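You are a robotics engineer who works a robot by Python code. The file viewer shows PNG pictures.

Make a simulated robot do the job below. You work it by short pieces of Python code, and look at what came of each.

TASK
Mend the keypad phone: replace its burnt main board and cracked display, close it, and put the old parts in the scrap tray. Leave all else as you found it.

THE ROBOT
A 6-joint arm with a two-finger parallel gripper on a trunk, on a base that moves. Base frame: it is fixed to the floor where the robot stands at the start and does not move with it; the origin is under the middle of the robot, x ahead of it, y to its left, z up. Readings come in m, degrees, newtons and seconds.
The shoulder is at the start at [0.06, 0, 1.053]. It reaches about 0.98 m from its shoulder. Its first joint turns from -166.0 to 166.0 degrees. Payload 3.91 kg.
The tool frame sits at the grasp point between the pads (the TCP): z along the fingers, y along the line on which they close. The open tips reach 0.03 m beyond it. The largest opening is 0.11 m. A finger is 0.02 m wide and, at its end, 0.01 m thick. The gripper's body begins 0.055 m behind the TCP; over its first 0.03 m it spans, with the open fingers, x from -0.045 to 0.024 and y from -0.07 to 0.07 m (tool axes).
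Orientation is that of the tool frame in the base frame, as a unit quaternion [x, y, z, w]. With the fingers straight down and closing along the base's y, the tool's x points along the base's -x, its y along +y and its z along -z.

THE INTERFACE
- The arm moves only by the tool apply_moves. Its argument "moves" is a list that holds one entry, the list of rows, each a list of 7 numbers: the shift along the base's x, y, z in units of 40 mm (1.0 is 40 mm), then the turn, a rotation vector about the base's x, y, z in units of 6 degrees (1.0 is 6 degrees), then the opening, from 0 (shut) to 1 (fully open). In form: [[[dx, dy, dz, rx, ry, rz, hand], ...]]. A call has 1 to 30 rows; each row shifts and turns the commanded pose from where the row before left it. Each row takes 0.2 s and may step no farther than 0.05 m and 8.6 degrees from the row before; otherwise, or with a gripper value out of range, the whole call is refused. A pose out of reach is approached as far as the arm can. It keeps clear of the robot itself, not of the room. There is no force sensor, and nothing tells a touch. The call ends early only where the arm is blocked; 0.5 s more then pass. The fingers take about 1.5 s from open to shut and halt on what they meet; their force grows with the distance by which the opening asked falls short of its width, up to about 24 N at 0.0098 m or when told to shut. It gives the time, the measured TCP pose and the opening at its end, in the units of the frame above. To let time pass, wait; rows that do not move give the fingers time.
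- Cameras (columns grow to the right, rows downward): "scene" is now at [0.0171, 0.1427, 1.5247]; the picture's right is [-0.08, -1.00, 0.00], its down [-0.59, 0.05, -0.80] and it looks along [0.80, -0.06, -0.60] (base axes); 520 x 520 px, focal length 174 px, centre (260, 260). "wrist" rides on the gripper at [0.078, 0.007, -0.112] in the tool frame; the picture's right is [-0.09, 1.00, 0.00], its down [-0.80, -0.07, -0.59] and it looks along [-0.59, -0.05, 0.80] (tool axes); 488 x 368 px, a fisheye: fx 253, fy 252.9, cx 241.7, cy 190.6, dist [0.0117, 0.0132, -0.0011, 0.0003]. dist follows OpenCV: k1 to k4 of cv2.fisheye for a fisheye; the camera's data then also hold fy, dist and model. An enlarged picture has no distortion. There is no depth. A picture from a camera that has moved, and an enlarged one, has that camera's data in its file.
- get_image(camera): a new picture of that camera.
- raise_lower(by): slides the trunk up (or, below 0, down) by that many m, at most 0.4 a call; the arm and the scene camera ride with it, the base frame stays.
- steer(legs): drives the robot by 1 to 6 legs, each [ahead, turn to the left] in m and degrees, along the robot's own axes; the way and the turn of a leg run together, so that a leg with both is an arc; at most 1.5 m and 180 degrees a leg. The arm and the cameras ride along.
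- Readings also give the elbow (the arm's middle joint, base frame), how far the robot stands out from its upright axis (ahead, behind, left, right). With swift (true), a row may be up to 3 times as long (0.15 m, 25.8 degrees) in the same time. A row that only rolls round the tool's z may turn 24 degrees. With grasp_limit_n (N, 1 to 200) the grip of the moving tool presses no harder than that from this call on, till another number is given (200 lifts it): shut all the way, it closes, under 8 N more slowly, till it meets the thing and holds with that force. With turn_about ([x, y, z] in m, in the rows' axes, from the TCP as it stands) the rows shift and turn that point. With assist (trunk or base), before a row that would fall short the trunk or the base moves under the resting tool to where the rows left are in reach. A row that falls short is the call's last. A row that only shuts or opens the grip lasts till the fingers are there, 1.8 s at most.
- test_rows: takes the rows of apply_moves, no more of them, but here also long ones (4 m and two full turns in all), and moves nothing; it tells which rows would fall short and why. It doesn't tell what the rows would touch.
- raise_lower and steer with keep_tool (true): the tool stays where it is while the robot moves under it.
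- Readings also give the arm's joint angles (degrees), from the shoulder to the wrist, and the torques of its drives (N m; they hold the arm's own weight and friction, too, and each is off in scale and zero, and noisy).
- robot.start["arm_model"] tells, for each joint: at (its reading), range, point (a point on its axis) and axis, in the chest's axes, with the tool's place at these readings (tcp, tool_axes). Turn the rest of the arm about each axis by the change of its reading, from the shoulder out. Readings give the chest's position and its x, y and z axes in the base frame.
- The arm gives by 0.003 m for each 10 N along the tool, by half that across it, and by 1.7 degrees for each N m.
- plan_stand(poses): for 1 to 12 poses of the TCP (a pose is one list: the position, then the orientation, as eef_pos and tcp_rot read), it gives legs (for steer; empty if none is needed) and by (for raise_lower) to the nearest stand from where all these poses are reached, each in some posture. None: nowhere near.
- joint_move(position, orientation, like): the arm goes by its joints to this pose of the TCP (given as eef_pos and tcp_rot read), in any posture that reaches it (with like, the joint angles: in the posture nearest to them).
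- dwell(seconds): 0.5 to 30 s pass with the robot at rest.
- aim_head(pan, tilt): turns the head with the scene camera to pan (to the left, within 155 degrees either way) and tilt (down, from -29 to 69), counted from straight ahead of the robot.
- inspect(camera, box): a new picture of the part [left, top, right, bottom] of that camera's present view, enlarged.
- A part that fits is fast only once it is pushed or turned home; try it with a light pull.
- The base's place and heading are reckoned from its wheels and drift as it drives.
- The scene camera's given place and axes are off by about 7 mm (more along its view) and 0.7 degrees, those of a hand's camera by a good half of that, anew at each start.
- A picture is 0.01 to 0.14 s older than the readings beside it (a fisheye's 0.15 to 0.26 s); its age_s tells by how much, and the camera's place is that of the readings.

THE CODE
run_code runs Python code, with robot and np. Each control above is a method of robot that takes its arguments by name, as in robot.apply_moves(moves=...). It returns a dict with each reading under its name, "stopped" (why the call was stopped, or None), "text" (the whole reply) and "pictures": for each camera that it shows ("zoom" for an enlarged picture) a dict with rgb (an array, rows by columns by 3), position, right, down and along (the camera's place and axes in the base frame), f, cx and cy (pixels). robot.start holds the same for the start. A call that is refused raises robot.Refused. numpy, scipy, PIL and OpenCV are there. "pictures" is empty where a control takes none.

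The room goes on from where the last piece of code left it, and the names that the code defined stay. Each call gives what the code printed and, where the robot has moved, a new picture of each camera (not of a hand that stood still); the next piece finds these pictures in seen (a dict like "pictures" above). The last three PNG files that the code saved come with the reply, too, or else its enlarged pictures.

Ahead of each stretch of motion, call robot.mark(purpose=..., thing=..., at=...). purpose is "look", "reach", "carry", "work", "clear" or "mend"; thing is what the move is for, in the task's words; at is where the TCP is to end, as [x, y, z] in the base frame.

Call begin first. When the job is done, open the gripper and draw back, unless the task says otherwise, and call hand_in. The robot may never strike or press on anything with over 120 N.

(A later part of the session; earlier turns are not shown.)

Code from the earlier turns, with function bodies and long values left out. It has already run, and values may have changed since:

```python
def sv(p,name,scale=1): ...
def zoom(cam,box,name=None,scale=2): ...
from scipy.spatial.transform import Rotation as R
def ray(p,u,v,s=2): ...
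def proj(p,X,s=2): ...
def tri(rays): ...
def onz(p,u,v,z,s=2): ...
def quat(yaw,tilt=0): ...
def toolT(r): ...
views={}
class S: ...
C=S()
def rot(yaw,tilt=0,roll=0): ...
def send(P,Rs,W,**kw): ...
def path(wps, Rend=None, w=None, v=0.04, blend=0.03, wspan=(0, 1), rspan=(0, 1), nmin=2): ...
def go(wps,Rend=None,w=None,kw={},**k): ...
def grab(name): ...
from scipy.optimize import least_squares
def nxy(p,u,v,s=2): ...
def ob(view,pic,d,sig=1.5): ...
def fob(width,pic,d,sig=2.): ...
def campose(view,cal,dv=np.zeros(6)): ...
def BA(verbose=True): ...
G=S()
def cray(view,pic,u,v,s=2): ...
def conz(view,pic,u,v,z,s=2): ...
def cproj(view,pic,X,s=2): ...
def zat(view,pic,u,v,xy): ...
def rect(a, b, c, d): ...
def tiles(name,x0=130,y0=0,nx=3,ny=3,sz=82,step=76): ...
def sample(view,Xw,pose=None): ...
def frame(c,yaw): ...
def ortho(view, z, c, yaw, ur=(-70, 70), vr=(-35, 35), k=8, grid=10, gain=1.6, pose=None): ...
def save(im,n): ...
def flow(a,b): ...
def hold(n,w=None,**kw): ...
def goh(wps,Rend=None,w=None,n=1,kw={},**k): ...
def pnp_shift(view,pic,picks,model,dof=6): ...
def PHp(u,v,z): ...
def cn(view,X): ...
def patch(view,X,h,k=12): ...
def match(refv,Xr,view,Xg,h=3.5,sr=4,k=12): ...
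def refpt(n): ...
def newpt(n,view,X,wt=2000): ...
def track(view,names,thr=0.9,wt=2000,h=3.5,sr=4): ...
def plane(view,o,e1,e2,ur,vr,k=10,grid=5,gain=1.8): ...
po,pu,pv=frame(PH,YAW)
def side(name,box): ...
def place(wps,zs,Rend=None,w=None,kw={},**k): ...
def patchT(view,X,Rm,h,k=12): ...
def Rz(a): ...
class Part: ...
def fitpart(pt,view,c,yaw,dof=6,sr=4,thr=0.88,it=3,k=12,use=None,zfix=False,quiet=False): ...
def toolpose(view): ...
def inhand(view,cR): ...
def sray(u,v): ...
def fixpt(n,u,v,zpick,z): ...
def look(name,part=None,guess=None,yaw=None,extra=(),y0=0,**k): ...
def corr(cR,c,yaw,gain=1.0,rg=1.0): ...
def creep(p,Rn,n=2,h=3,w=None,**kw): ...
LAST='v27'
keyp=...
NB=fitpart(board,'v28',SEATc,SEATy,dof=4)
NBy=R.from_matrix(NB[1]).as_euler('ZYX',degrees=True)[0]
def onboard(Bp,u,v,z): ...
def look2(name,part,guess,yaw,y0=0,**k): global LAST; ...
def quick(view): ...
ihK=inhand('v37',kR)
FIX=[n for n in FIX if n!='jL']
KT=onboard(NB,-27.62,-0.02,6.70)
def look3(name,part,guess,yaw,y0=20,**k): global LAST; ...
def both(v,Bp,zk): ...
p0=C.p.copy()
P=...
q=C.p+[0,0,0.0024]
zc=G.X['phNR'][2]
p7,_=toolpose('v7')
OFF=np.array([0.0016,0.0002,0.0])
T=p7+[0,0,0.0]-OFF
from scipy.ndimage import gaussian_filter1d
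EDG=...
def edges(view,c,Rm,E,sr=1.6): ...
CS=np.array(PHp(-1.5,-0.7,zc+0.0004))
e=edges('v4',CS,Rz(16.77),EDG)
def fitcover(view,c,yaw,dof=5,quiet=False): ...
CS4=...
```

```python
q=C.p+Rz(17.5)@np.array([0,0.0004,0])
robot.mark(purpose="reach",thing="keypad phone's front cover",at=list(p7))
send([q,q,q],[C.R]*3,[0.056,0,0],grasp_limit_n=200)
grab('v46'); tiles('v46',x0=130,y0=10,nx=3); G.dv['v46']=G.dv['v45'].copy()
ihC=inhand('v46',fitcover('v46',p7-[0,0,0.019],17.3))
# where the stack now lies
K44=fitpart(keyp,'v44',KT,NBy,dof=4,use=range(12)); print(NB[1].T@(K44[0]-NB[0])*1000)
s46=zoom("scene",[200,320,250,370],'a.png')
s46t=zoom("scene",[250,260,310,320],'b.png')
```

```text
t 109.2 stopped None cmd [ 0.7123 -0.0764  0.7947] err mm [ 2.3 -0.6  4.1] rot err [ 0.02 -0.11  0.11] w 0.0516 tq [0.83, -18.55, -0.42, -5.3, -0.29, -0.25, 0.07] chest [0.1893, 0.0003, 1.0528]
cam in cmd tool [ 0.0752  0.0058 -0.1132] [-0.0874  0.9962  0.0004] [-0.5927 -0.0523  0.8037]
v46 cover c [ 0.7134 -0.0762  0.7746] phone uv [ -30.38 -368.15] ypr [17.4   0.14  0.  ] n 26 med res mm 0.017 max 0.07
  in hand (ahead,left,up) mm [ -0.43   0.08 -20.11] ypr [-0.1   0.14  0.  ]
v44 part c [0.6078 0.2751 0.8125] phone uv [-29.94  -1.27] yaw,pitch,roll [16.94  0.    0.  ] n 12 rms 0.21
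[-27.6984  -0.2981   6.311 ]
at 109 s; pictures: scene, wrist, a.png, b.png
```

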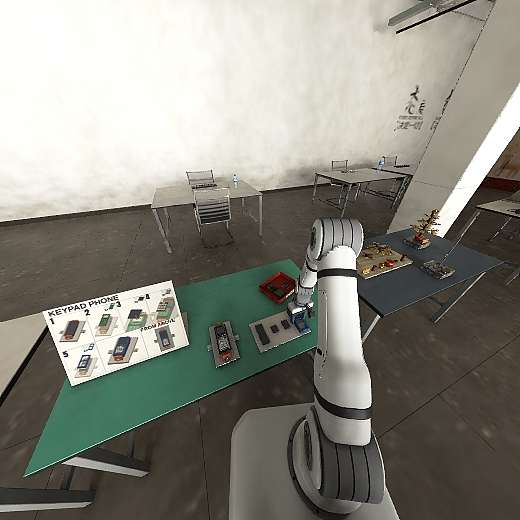

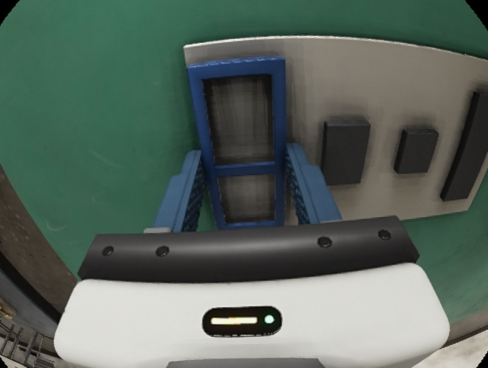

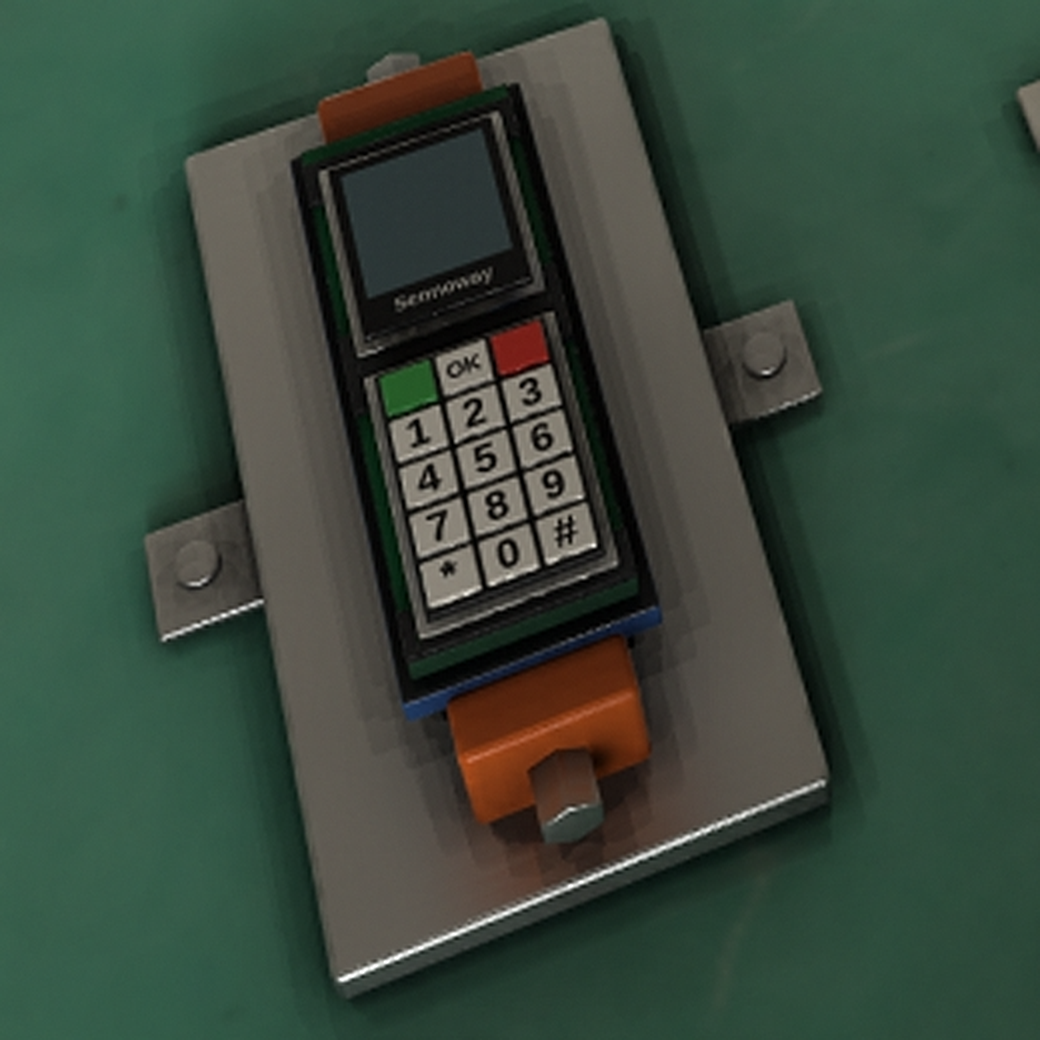

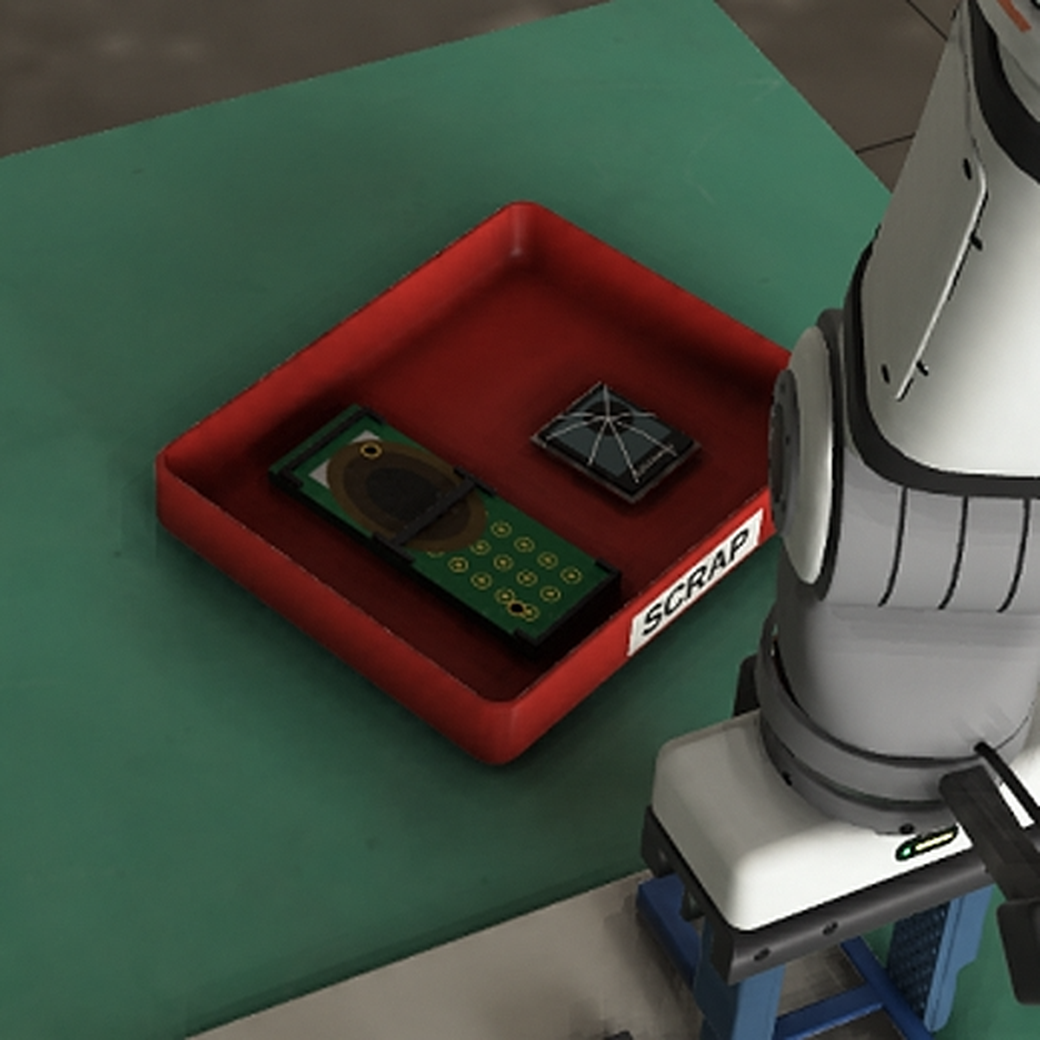

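```python
CT=PHp(-1.75,-0.85,0.8125); CTy=16.85
OFF=np.array([0.0011,0.0001,0.0004])
T=CT-Rz(CTy)@ihC[0]-OFF+[0,0,0.0115]
robot.mark(purpose="carry",thing="keypad phone's front cover",at=list(CT-Rz(CTy)@ihC[0]))
place([[*C.p[:2],0.872],[*T[:2],0.885],[*T[:2],T[2]+0.008]],[T[2]+d/1000 for d in (3.5,1,0,0,0,0)],rot(CTy),blend=0.025,v=0.033,rspan=(0.2,0.8))
KP2=[]
for i,l in enumerate(keyp.L[:12]):
    newpt(f'kp{i}','v44',K44[0]+K44[1]@l); KP2.append(f'kp{i}')
def look4(name,guess):
    global LAST
    grab(name); tiles(name,x0=130,y0=0,nx=3); views[name]['sig']=0.001; LAST=name
    track(name,FIX,thr=0.92,h=3,wt=1500); track(name,KP2,thr=0.93,h=3,wt=800); quick(name)
    cR=fitcover(name,guess,CTy); inhand(name,cR)
    print('  off target',np.round(Rz(CTy).T@(cR[0]-CT)*1000,2)); return cR
cR=look4('v47',CT+[0,0,0.0115])
v47_A=zoom("wrist",[150,30,340,225],'a.png')
```

```text
t 114.3 stopped None cmd [0.634  0.2836 0.8437] err mm [ 0.9  0.4 -0.3] rot err [ 0.26 -0.19  0.29] w 0.0516 tq [1.11, -18.68, -0.31, -5.6, -0.2, -0.2, 0.03] chest [0.1894, 0.0003, 1.0528]
cam in cmd tool [ 0.0762  0.0059 -0.1095] [-0.0861  0.9963 -0.0013] [-0.5941 -0.0503  0.8028]
v47 tracked 11 of 13
v47 tracked 12 of 12
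v47 dv mm [ 1.52 -0.36  0.07] deg [ 0.39 -0.03  0.21] rms 0.5 n 23 | tcp phone uv [-1.05 -1.49] tip z 0.81377
v47 cover c [0.6351 0.2834 0.8236] phone uv [-1.4  -1.22] ypr [16.93  0.16  0.  ] n 26 med res mm 0.011 max 0.06
  in hand (ahead,left,up) mm [ -0.39   0.14 -20.21] ypr [-0.13  0.31 -0.36]
  off target [ 0.35 -0.37 11.06]
at 114 s; pictures: scene, wrist, a.png
```

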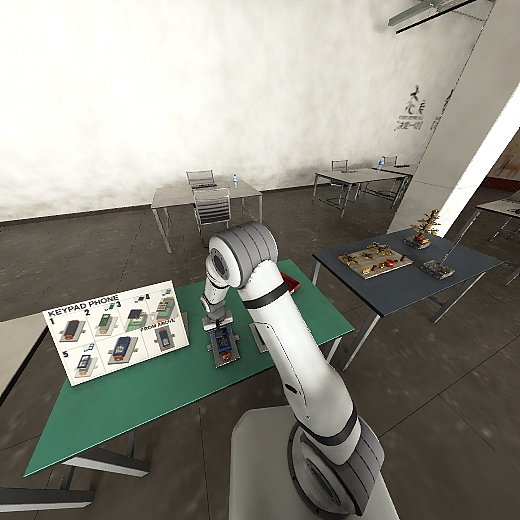

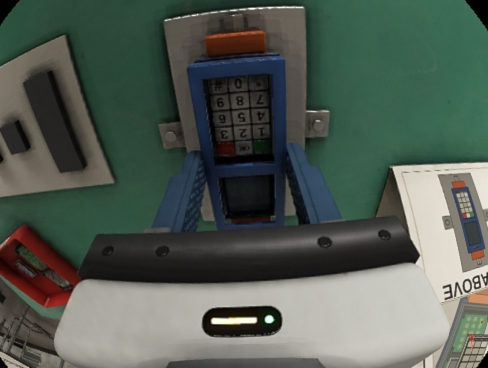

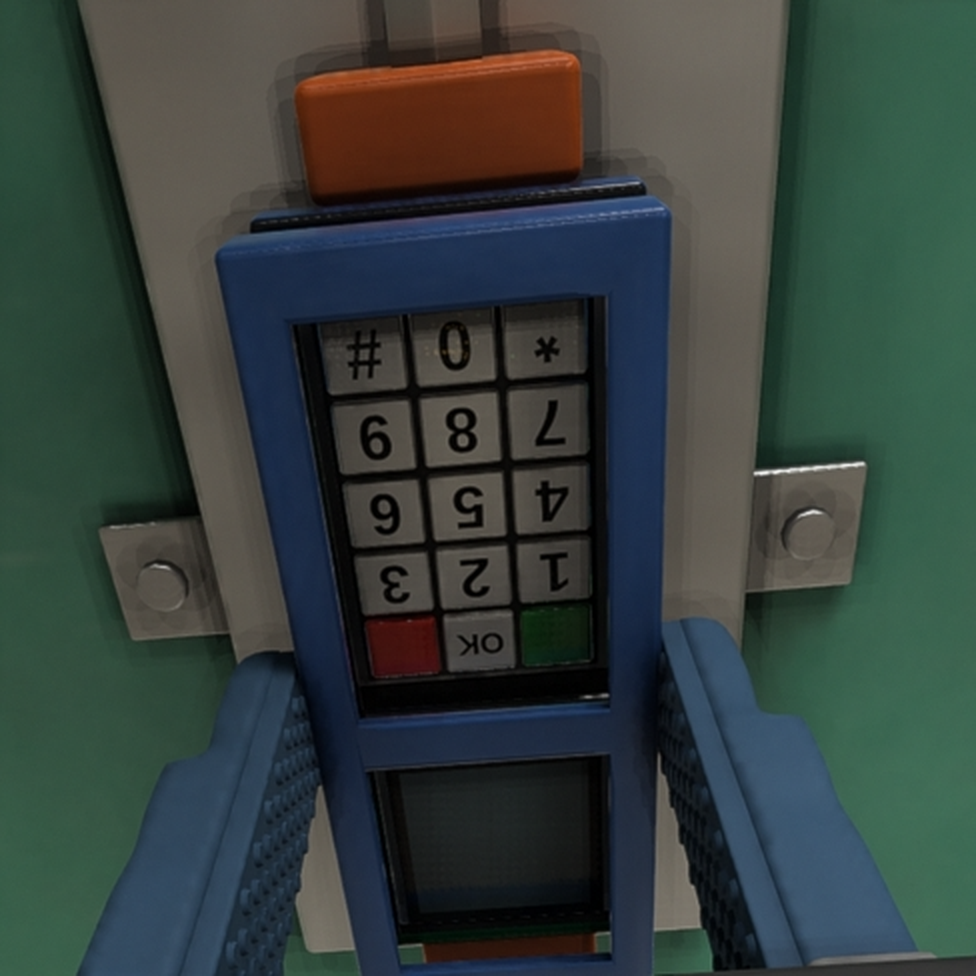

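```python
p=C.p+Rz(CTy)@np.array([-0.25,0.25,0])/1000
Rn=R.from_rotvec(np.radians([-0.2,0,-0.08]))*C.R
robot.mark(purpose="carry",thing="keypad phone's front cover",at=list(CT-Rz(CTy)@ihC[0]))
P=[p+[0,0,-d/1000] for d in (0.6,1.5,2.5,3.5,4.5,5.5,5.5,5.5,5.5)]
send(P,[Rn]*len(P),[0]*len(P))
cR=look4('v48',CT+[0,0,0.006])
v48_A=zoom("wrist",[150,30,340,225],'a.png')
```

```text
t 116.2 stopped None cmd [0.6337 0.2838 0.8382] err mm [2.2 0.3 0.7] rot err [-0.14 -0.05 -0.33] w 0.0516 tq [1.17, -18.29, -0.17, -6.44, -0.23, -0.34, 0.06] chest [0.1894, 0.0004, 1.0528]
cam in cmd tool [ 0.0764  0.0072 -0.1119] [-0.0929  0.9957  0.0037] [-0.5922 -0.0581  0.8037]
v48 tracked 11 of 13
v48 tracked 12 of 12
v48 dv mm [ 1.7  -0.32  0.83] deg [ 0.07 -0.19 -0.21] rms 7.43 n 23 | tcp phone uv [-1.12 -1.25] tip z 0.80904
  dropped ['sR']
v48 dv mm [ 1.75 -0.34  0.83] deg [ 0.08 -0.16 -0.19] rms 0.37 n 22 | tcp phone uv [-1.08 -1.28] tip z 0.80904
v48 cover c [0.6351 0.2834 0.8188] phone uv [-1.43 -1.24] ypr [16.45  0.21 -0.  ] n 26 med res mm 0.012 max 0.08
  in hand (ahead,left,up) mm [ -0.39   0.1  -20.19] ypr [-0.13  0.32  0.16]
  off target [ 0.32 -0.39  6.35]
at 116 s; pictures: scene, wrist, a.png
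```

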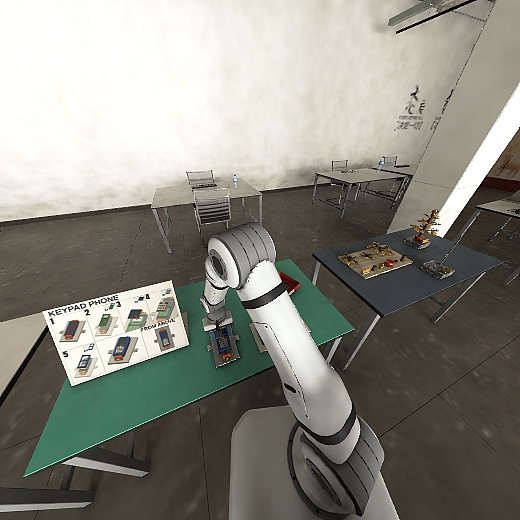

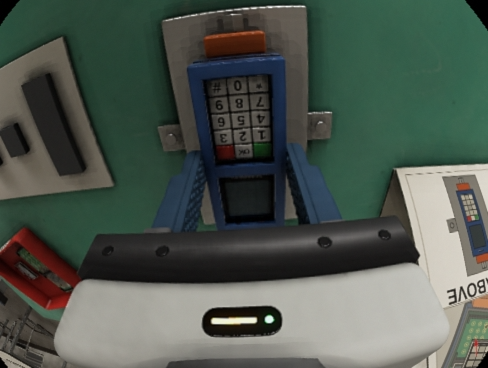

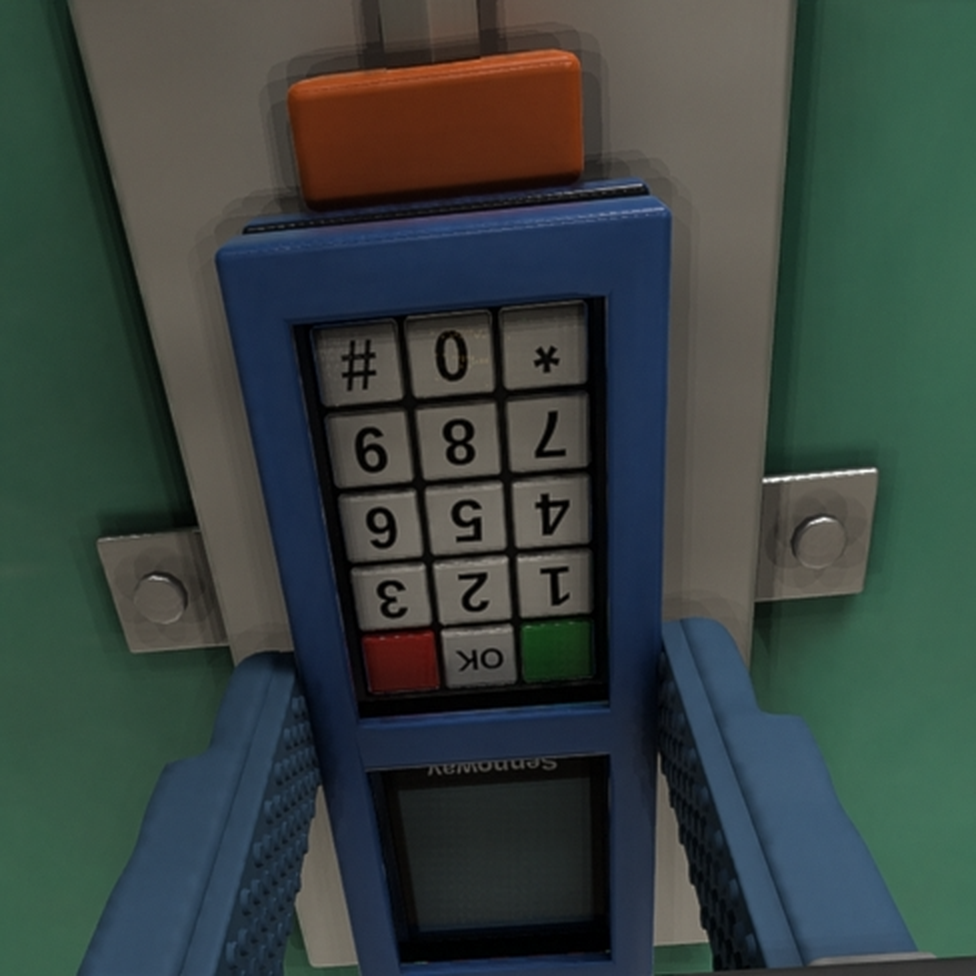

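```python
p=C.p+Rz(CTy)@np.array([-0.3,0.3,0])/1000
Rn=R.from_rotvec(np.radians([0,0,0.22]))*C.R
robot.mark(purpose="carry",thing="keypad phone's front cover",at=list(CT-Rz(CTy)@ihC[0]))
P=[p+[0,0,-d/1000] for d in (0.1,0.6,1.4,2.3,3.2,3.8,3.8,3.8,3.8)]
send(P,[Rn]*len(P),[0]*len(P))
cR=look4('v49',CT+[0,0,0.003])
v49_A=zoom("wrist",[150,30,340,225],'a.png')
```

```text
t 118.1 stopped None cmd [0.6333 0.284  0.8344] err mm [-0.  -0.1  0.9] rot err [-0.24 -0.18  0.03] w 0.0516 tq [0.79, -18.4, -0.28, -5.46, -0.06, -0.14, 0.14] chest [0.1895, 0.0003, 1.0528]
cam in cmd tool [ 0.0744  0.007  -0.1116] [-0.0883  0.9962  0.0031] [-0.5942 -0.0551  0.8024]
v49 tracked 12 of 13
v49 tracked 12 of 12
v49 dv mm [ 1.09 -0.06  0.39] deg [0.38 0.04 0.04] rms 6.62 n 24 | tcp phone uv [-1.93 -0.53] tip z 0.80479
  dropped ['tRF', 'jR', 'sL', 'sR', 'xL']
v49 dv mm [ 1.35 -0.11  0.16] deg [0.41 0.27 0.07] rms 0.95 n 19 | tcp phone uv [-1.69 -0.65] tip z 0.80457
v49 cover c [0.6341 0.284  0.8144] phone uv [-2.17 -0.43] ypr [16.93  0.48  0.  ] n 26 med res mm 0.011 max 0.03
  in hand (ahead,left,up) mm [ -0.41   0.13 -20.19] ypr [-0.13  0.29 -0.28]
  off target [-0.42  0.42  1.88]
at 118 s; pictures: scene, wrist, a.png
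```

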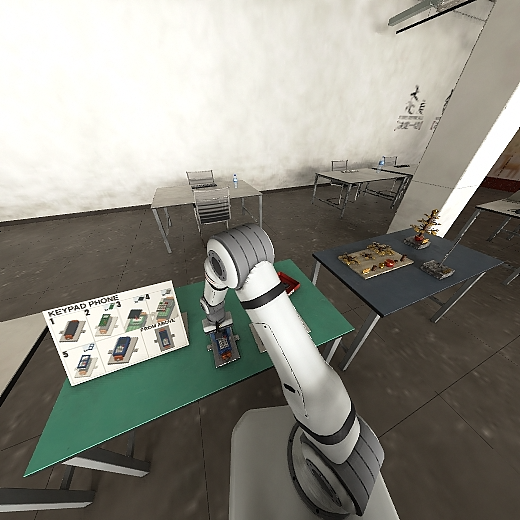

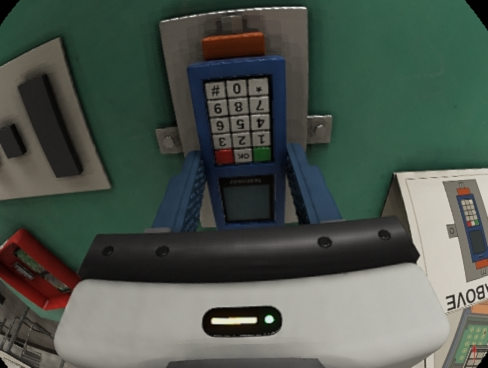

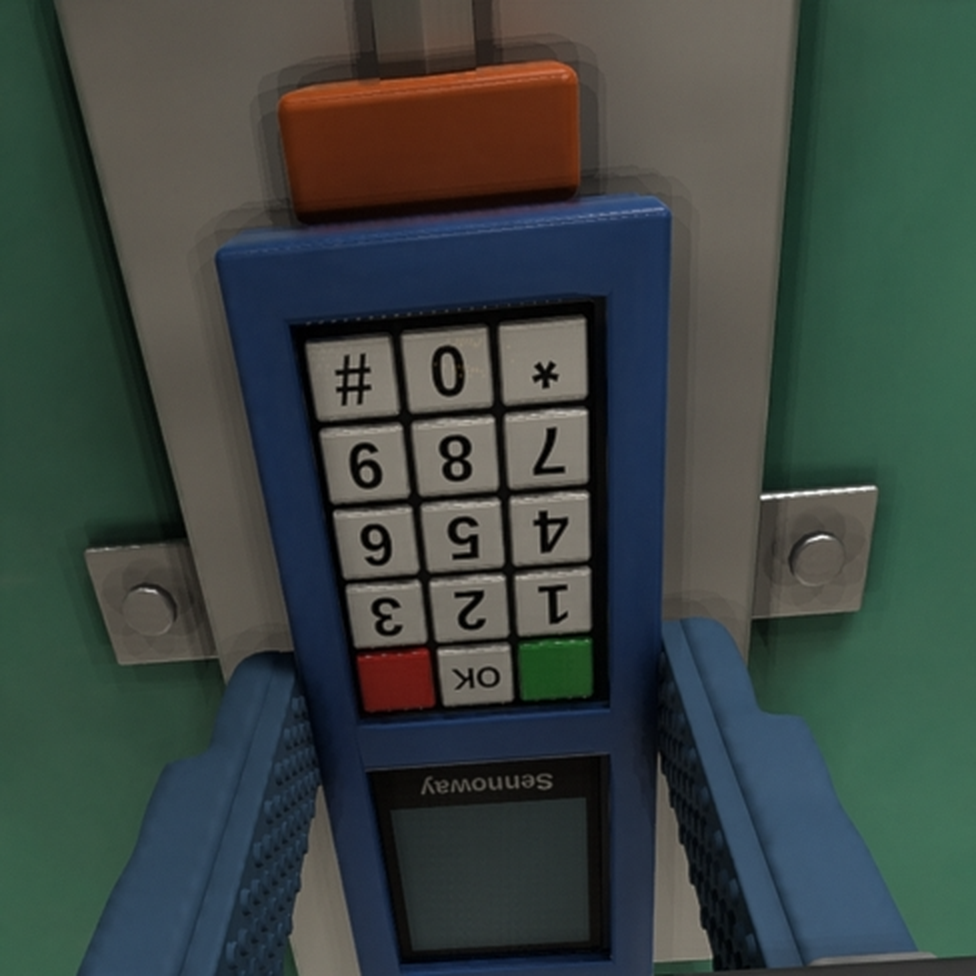

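```python
FIX2=[n for n in FIX if n not in('sL','sR')]
def look5(name,guess):
    global LAST
    grab(name); tiles(name,x0=130,y0=0,nx=3); views[name]['sig']=0.001; LAST=name
    track(name,FIX2,thr=0.90,h=3,wt=1500); quick(name)
    cR=fitcover(name,guess,CTy); inhand(name,cR)
    k=fitpart(keyp,name,KT,NBy,dof=4,use=range(12),quiet=True)
    print('  off target',np.round(Rz(CTy).T@(cR[0]-CT)*1000,2),'keypad rel cover',np.round(Rz(CTy).T@(k[0]-cR[0])*1000,2)); return cR
k=fitpart(keyp,'v4',KT,NBy,dof=4,use=range(12),quiet=True); print('as found: keypad rel cover',np.round(Rz(CTy).T@(k[0]-CS4[0])*1000,2))
p=C.p+Rz(CTy)@np.array([0.15,-0.15,0])/1000
robot.mark(purpose="work",thing="keypad phone's front cover",at=list(CT-Rz(CTy)@ihC[0]))
P=[p+[0,0,-d/1000] for d in (0.6,1.4,2.3,3.2,4.2,4.2,4.2)]
send(P,[C.R]*len(P),[0]*len(P))
cR=look5('v50',CT)
v50_A=zoom("wrist",[150,30,340,225],'a.png')
s50=zoom("scene",[205,330,245,370],'b.png')
```

```text
as found: keypad rel cover [-28.11  -0.08   0.4 ]
t 119.6 stopped None cmd [0.6335 0.2839 0.8302] err mm [1.2 0.  1.2] rot err [-0.03 -0.03  0.15] w 0.0516 tq [0.84, -17.32, -0.14, -6.09, -0.31, -0.59, 0.09] chest [0.1891, 0.0001, 1.0528]
cam in cmd tool [ 0.0754  0.0049 -0.1145] [-0.0881  0.996  -0.0005] [-0.5935 -0.0522  0.8032]
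v50 tracked 10 of 11
v50 dv mm [ 1.58 -0.02  2.52] deg [ 0.18 -0.08  0.13] rms 0.46 n 10 | tcp phone uv [-1.3  -0.78] tip z 0.80273
v50 cover c [0.6347 0.2838 0.8125] phone uv [-1.69 -0.69] ypr [16.99  0.24  0.  ] n 26 med res mm 0.009 max 0.04
  in hand (ahead,left,up) mm [ -0.41   0.11 -20.19] ypr [-0.12  0.31  0.05]
  off target [0.06 0.16 0.04] keypad rel cover [-28.33   0.19   0.32]
at 120 s; pictures: scene, wrist, a.png, b.png
```

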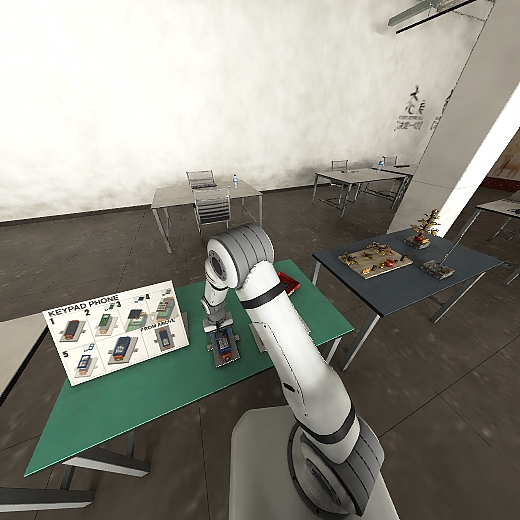

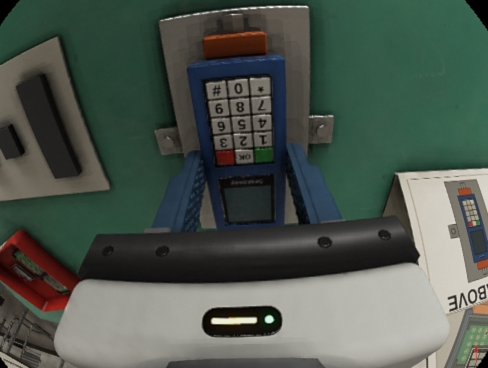

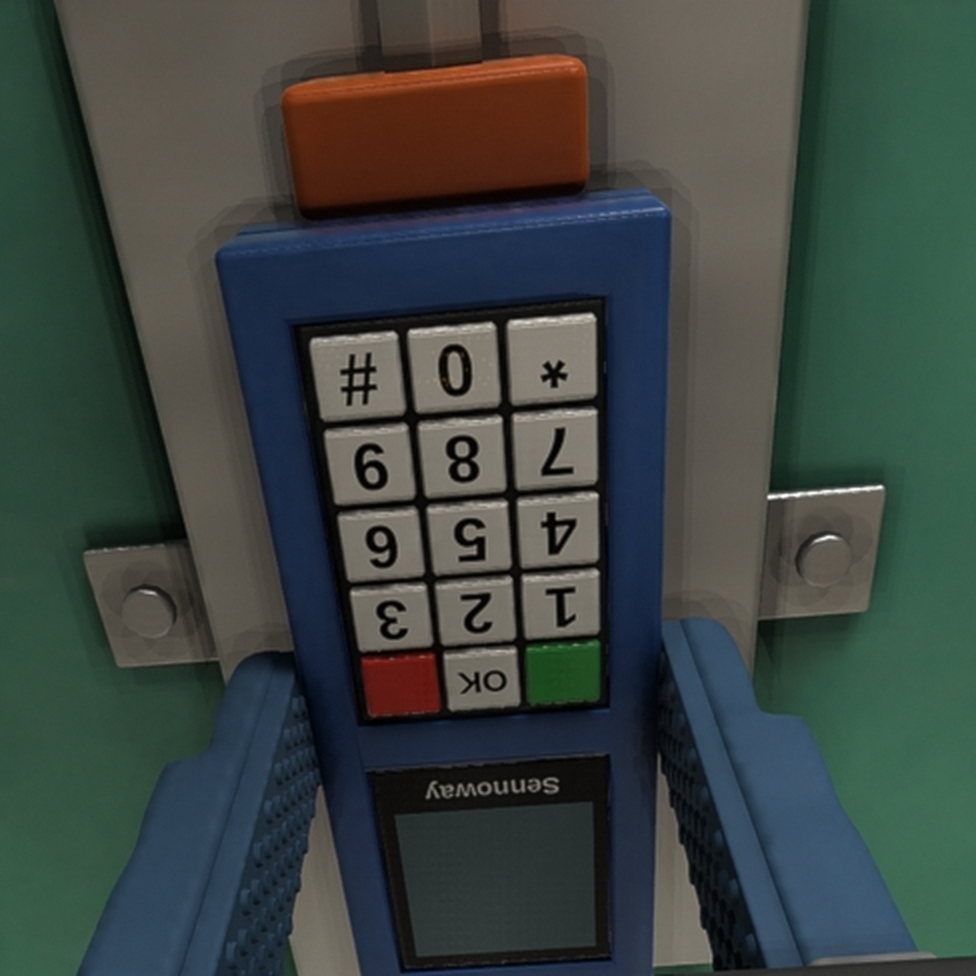

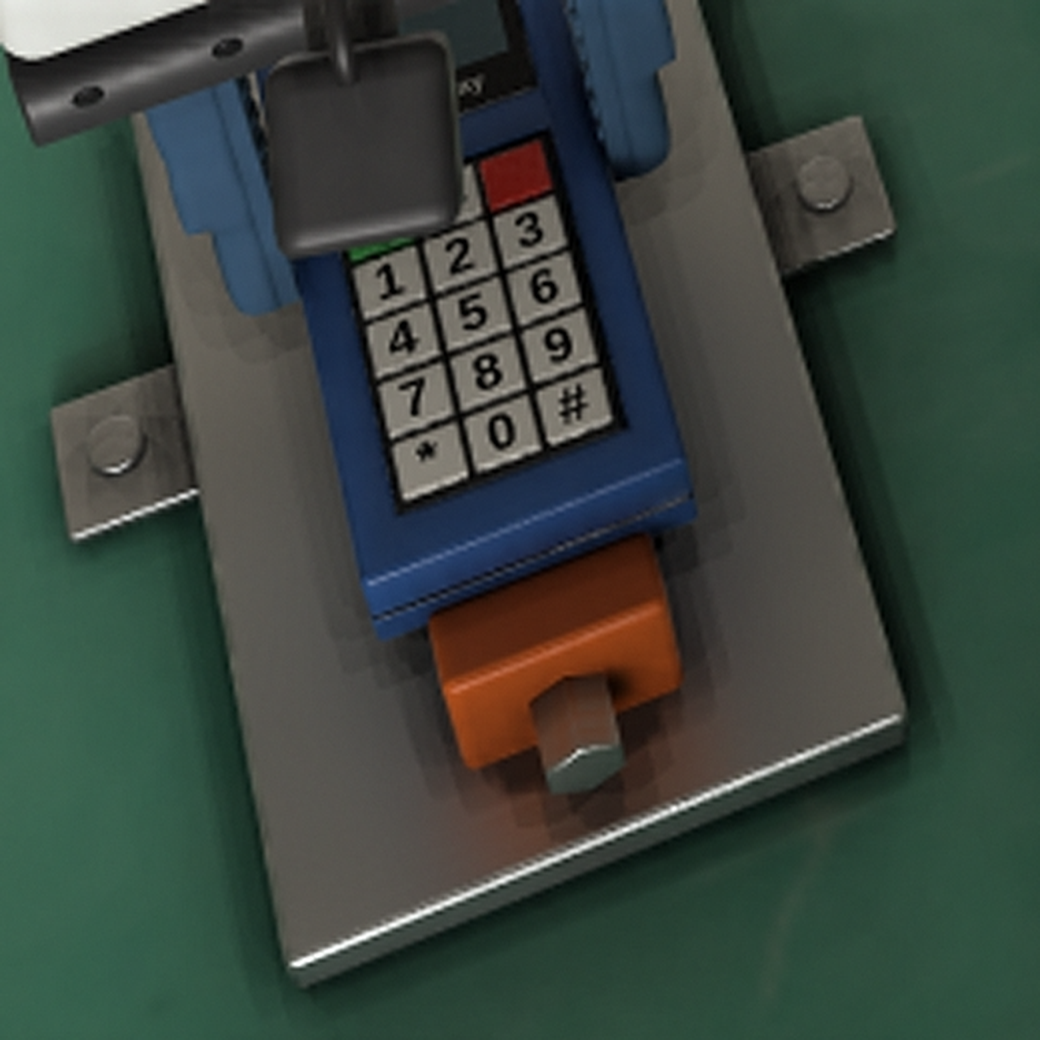

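```python
views['v5']['sig']=0.001; G.dv['v5']=np.zeros(6); track('v5',FIX2,thr=0.9,h=3,wt=1500); quick('v5')
inhand('v5',fitcover('v5',CT,CTy))
p0=C.p.copy()
robot.mark(purpose="work",thing="keypad phone's front cover",at=list(CT-Rz(CTy)@ihC[0]))
P=[p0+[0,0,-d/1000] for d in (1.2,2.5,3.8,4.6,4.6,4.6)]
send(P,[C.R]*len(P),[0]*len(P))
cR=look5('v51',CT)
```

```text
v5 tracked 9 of 11
v5 dv mm [-1.81 -0.86  0.5 ] deg [ 0.01 -0.06 -0.  ] rms 0.22 n 9 | tcp phone uv [-1.98 -0.3 ] tip z 0.802
v5 cover c [0.6342 0.2842 0.8136] phone uv [-2.05 -0.2 ] ypr [16.66  0.15 -0.  ] n 26 med res mm 0.012 max 0.09
  in hand (ahead,left,up) mm [ -0.09   0.1  -18.38] ypr [-0.19  0.21  0.01]
t 120.9 stopped None cmd [0.6335 0.2839 0.8256] err mm [1.2 0.  5.7] rot err [ 0.1  -0.13  0.15] w 0.0516 tq [1.02, -11.32, -0.61, -3.71, -0.25, -0.66, 0.05] chest [0.1885, -0.0006, 1.0525]
cam in cmd tool [ 0.0755  0.0049 -0.119 ] [-0.088   0.9961 -0.0005] [-0.5939 -0.0521  0.8029]
v51 tracked 5 of 11
v51 dv mm [ 1.64 -0.13  7.03] deg [ 0.22 -0.04  0.09] rms 0.39 n 5 | tcp phone uv [-1.27 -0.9 ] tip z 0.80263
v51 cover c [0.6347 0.2838 0.8124] phone uv [-1.67 -0.79] ypr [16.96  0.26  0.  ] n 26 med res mm 0.011 max 0.05
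  in hand (ahead,left,up) mm [ -0.42   0.11 -20.19] ypr [-0.12  0.31 -0.01]
  off target [ 0.08  0.06 -0.06] keypad rel cover [-28.31   0.2    0.35]
at 121 s; pictures: scene, wrist, 648_zoom.png, 649_zoom.png, 650_zoom.png
```

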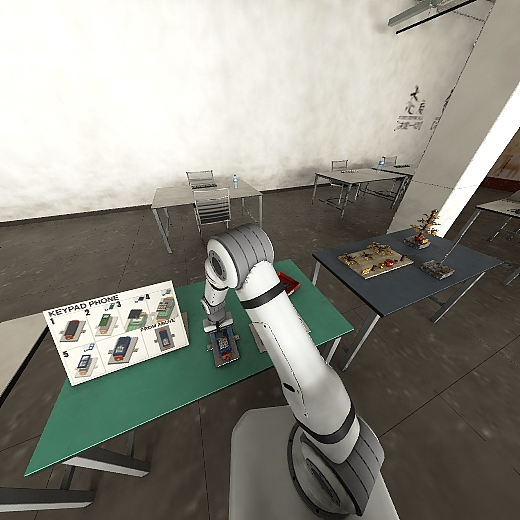

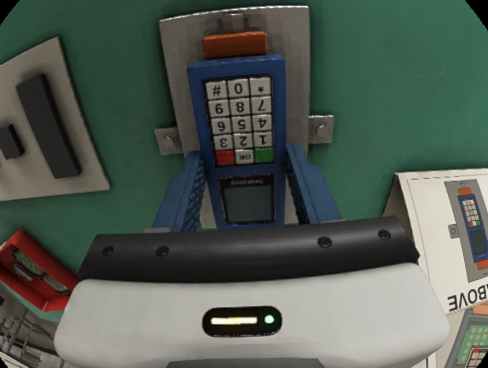

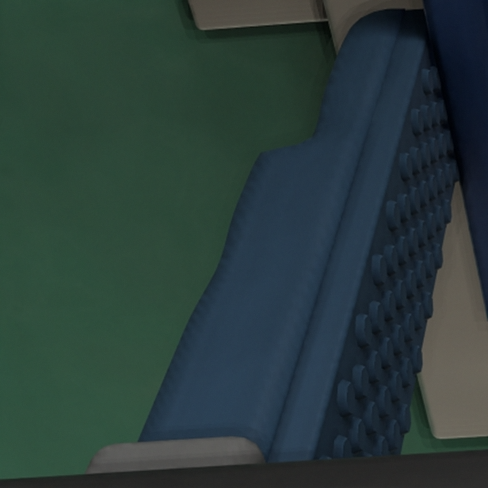

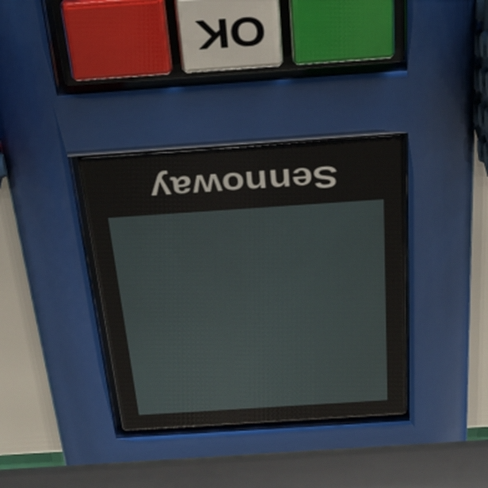

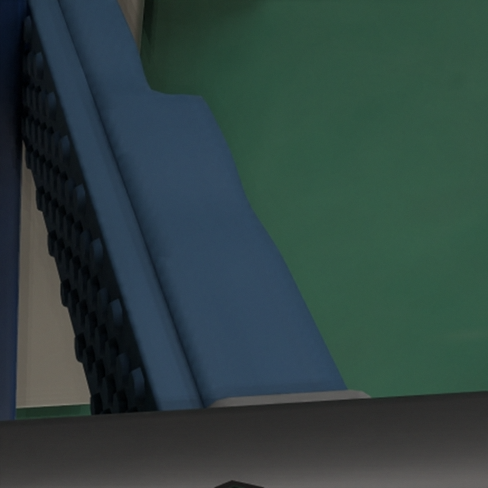

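```python
robot.mark(purpose="work",thing="keypad phone's front cover",at=list(CT-Rz(CTy)@ihC[0]+[0,0,0.001]))
P=[np.array([*C.p[:2],z]) for z in (0.8285,0.831,0.8325,0.8333,0.8333,0.8333,0.8333)]
send(P,[C.R]*len(P),[0]*len(P))
cR=look5('v52',CT)
v52_A=zoom("wrist",[150,30,340,225],'a.png')
```

```text
t 122.4 stopped None cmd [0.6335 0.2839 0.8333] err mm [ 1.2  0.  -1.9] rot err [ 0.09 -0.02  0.03] w 0.0516 tq [0.75, -20.01, -0.72, -6.48, -0.18, -0.45, 0.08] chest [0.1892, -0.0004, 1.0527]
cam in cmd tool [ 0.0753  0.0049 -0.1114] [-0.0881  0.9961 -0.0004] [-0.5934 -0.0523  0.8032]
v52 tracked 10 of 11
v52 dv mm [ 1.59  0.   -0.56] deg [ 0.16 -0.08  0.12] rms 0.32 n 10 | tcp phone uv [-1.28 -0.76] tip z 0.80274
v52 cover c [0.6347 0.2839 0.8125] phone uv [-1.67 -0.68] ypr [16.99  0.26  0.  ] n 26 med res mm 0.012 max 0.06
  in hand (ahead,left,up) mm [ -0.42   0.11 -20.2 ] ypr [-0.12  0.33  0.06]
  off target [0.08 0.17 0.04] keypad rel cover [-28.33   0.19   0.33]
at 122 s; pictures: scene, wrist, a.png
```

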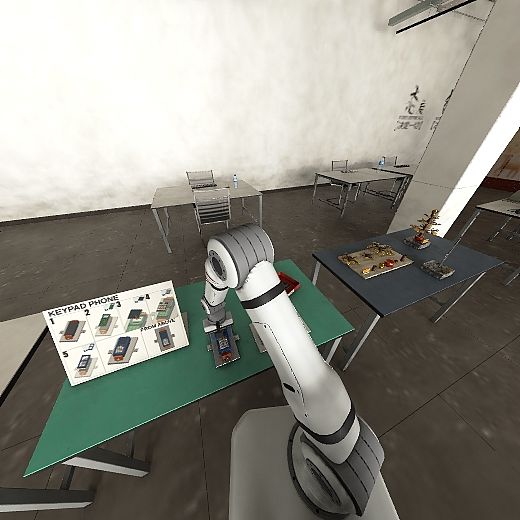

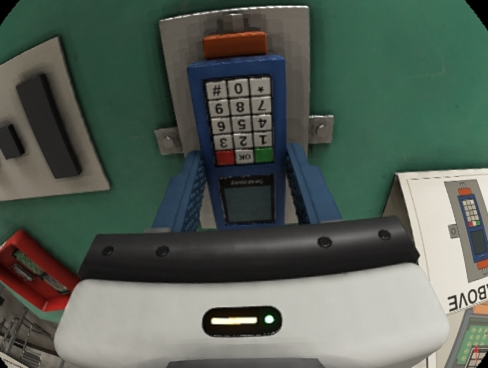

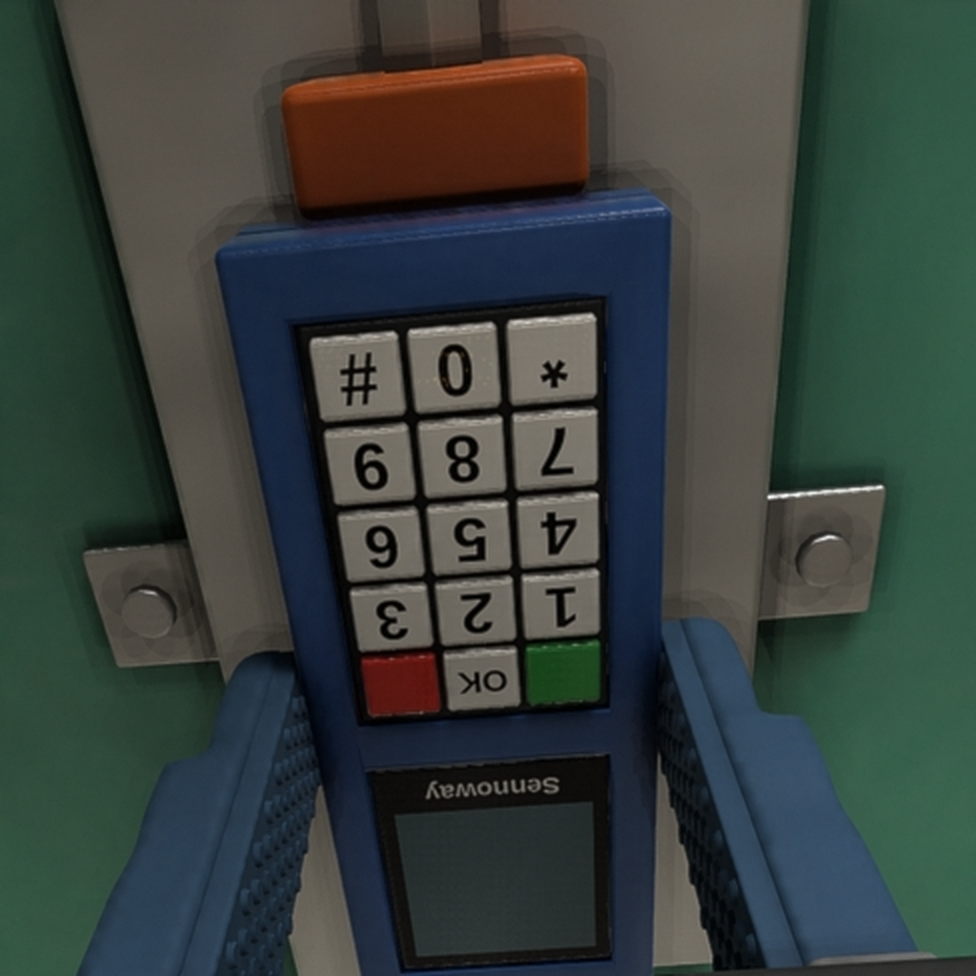

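```python
E=PHp(-60,-70,0.96)
robot.mark(purpose="clear",thing="keypad phone",at=list(E))
q=np.array([*C.p[:2],0.8324])
send([q,q],[C.R]*2,[0,0.066])
goh([[*q[:2],0.90],E],None,0.11,n=2,blend=0.03,wspan=(0.25,1))
grab('v53'); tiles('v53',x0=210,y0=60,nx=3,ny=2); views['v53']['sig']=0.001
zoom("wrist",[240,80,380,220],'a.png')
zoom("scene",[195,315,255,375],'b.png')
zoom("scene",[30,250,330,400],'c.png')
```

```text
t 123.4 stopped None cmd [0.6335 0.2839 0.8324] err mm [ 1.4  0.8 -0.3] rot err [ 0.1  -0.13  0.15] w 0.0664 tq [1.01, -18.11, 0.35, -6.69, -0.29, -0.16, 0.1] chest [0.1891, -0.0004, 1.0527]
t 125.1 stopped None cmd [0.5989 0.2006 0.96  ] err mm [-1.1  0.1 -1.2] rot err [-0.04  0.08  0.03] w 0.11 tq [0.4, -11.81, 0.02, -7.71, -0.32, -0.15, 0.12] chest [0.1893, -0.0004, 1.0527]
cam in cmd tool [ 0.0783  0.0057 -0.1106] [-0.0887  0.9961  0.0001] [-0.5924 -0.0529  0.804 ]
at 125 s; pictures: scene, wrist, a.png, b.png, c.png
```

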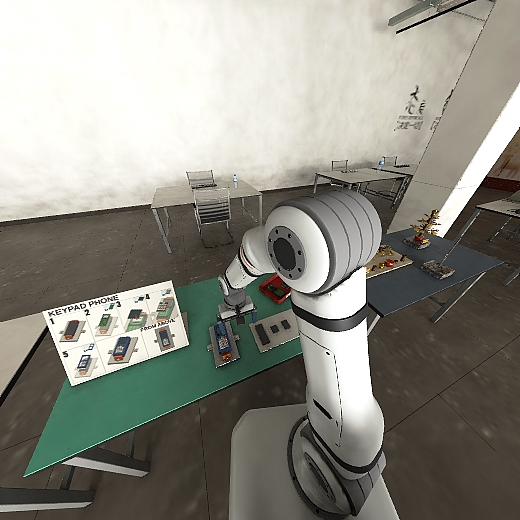

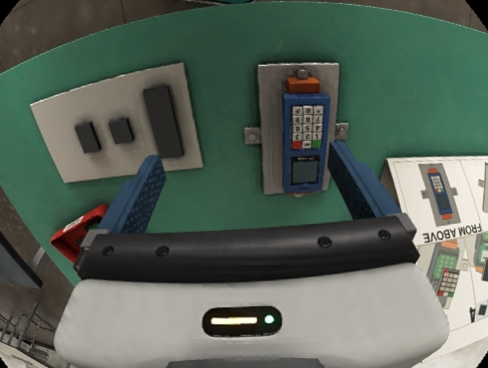

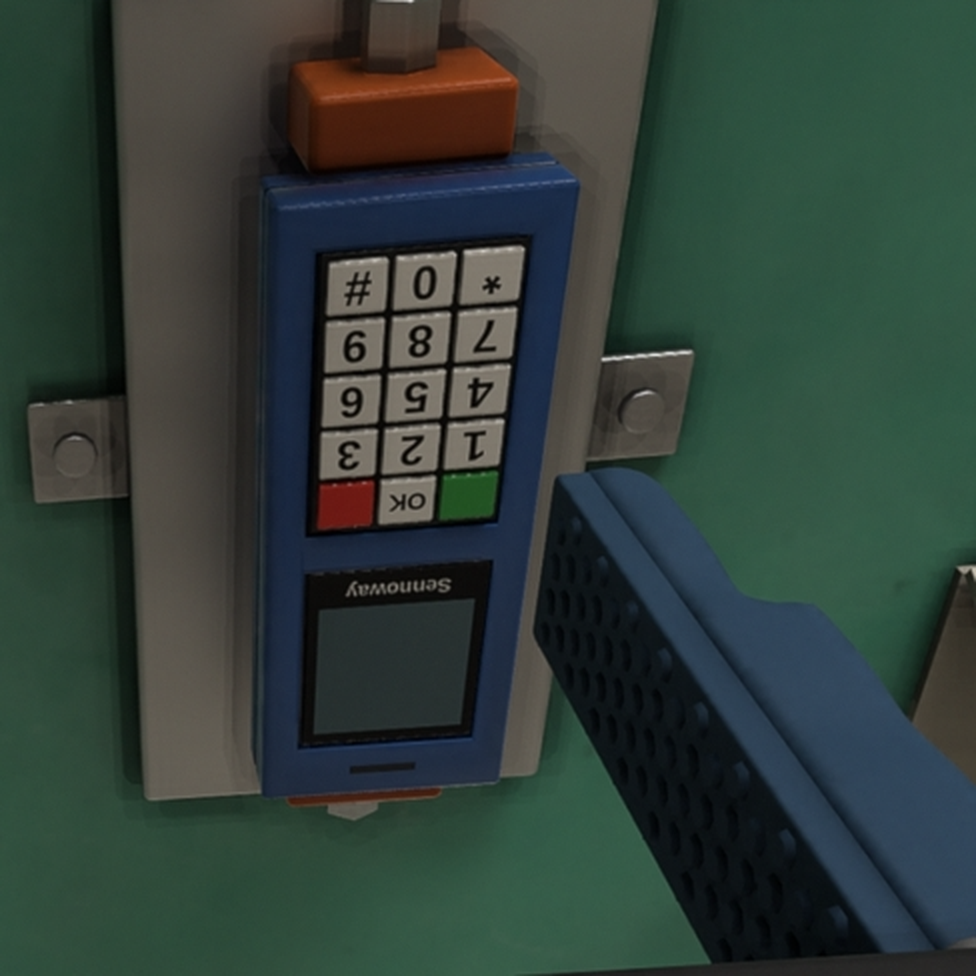

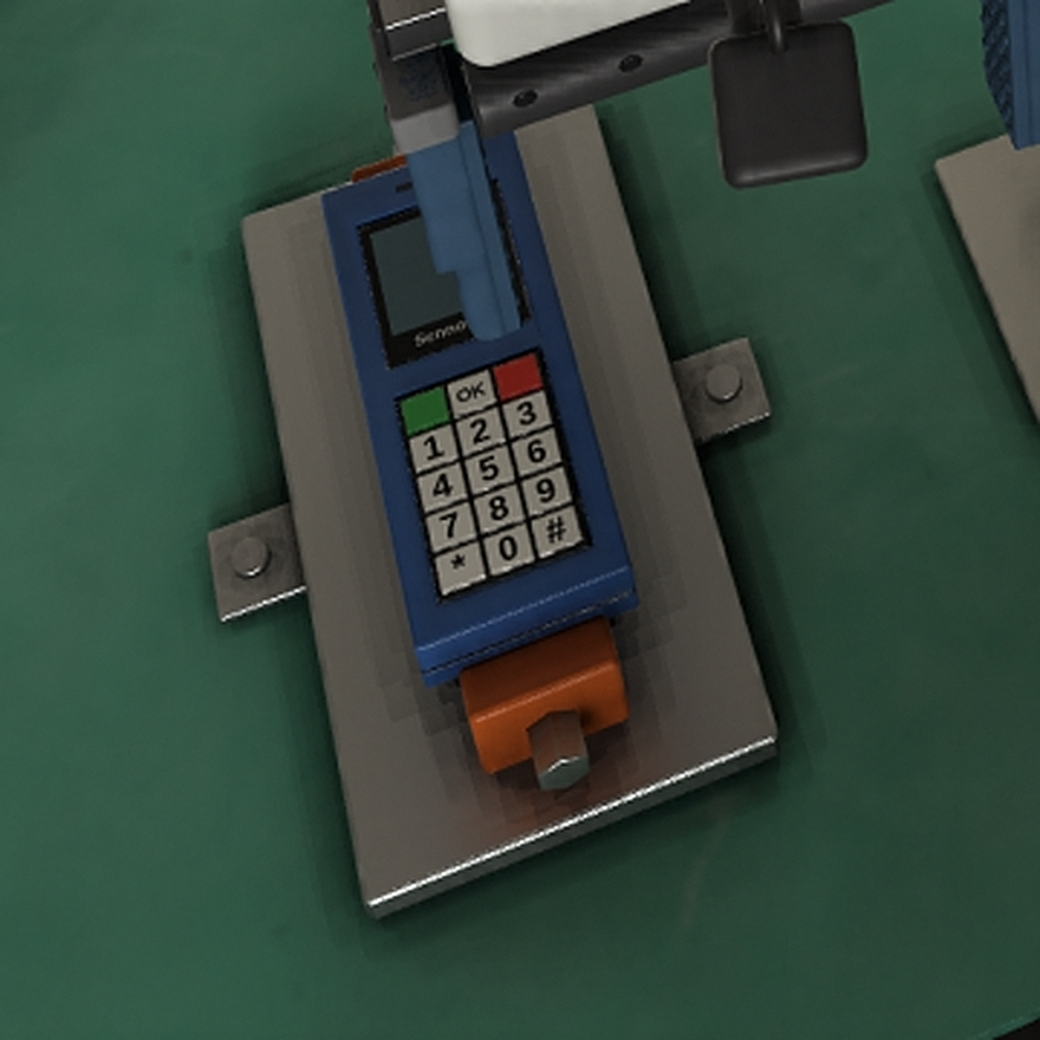

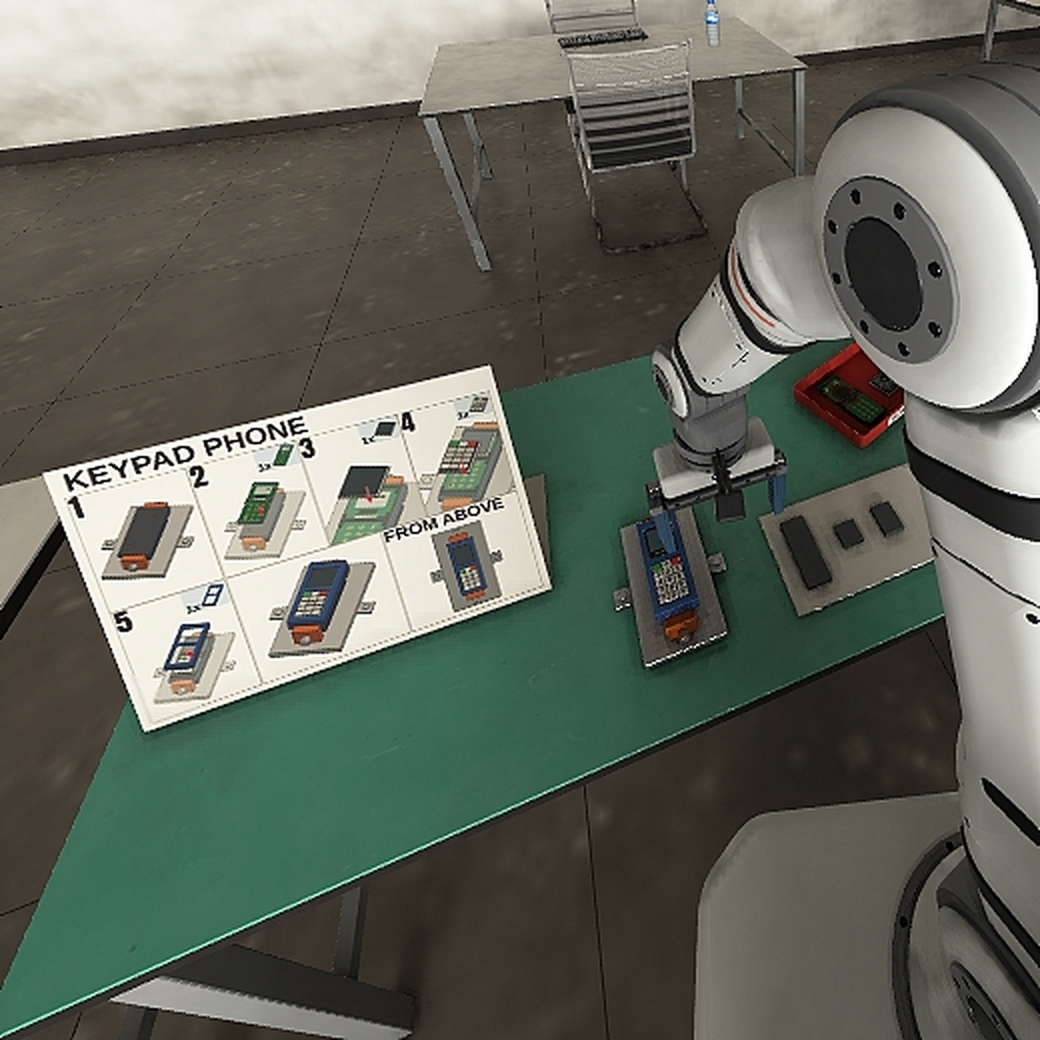

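Request:
hand_in()

```text
Handed in.
```

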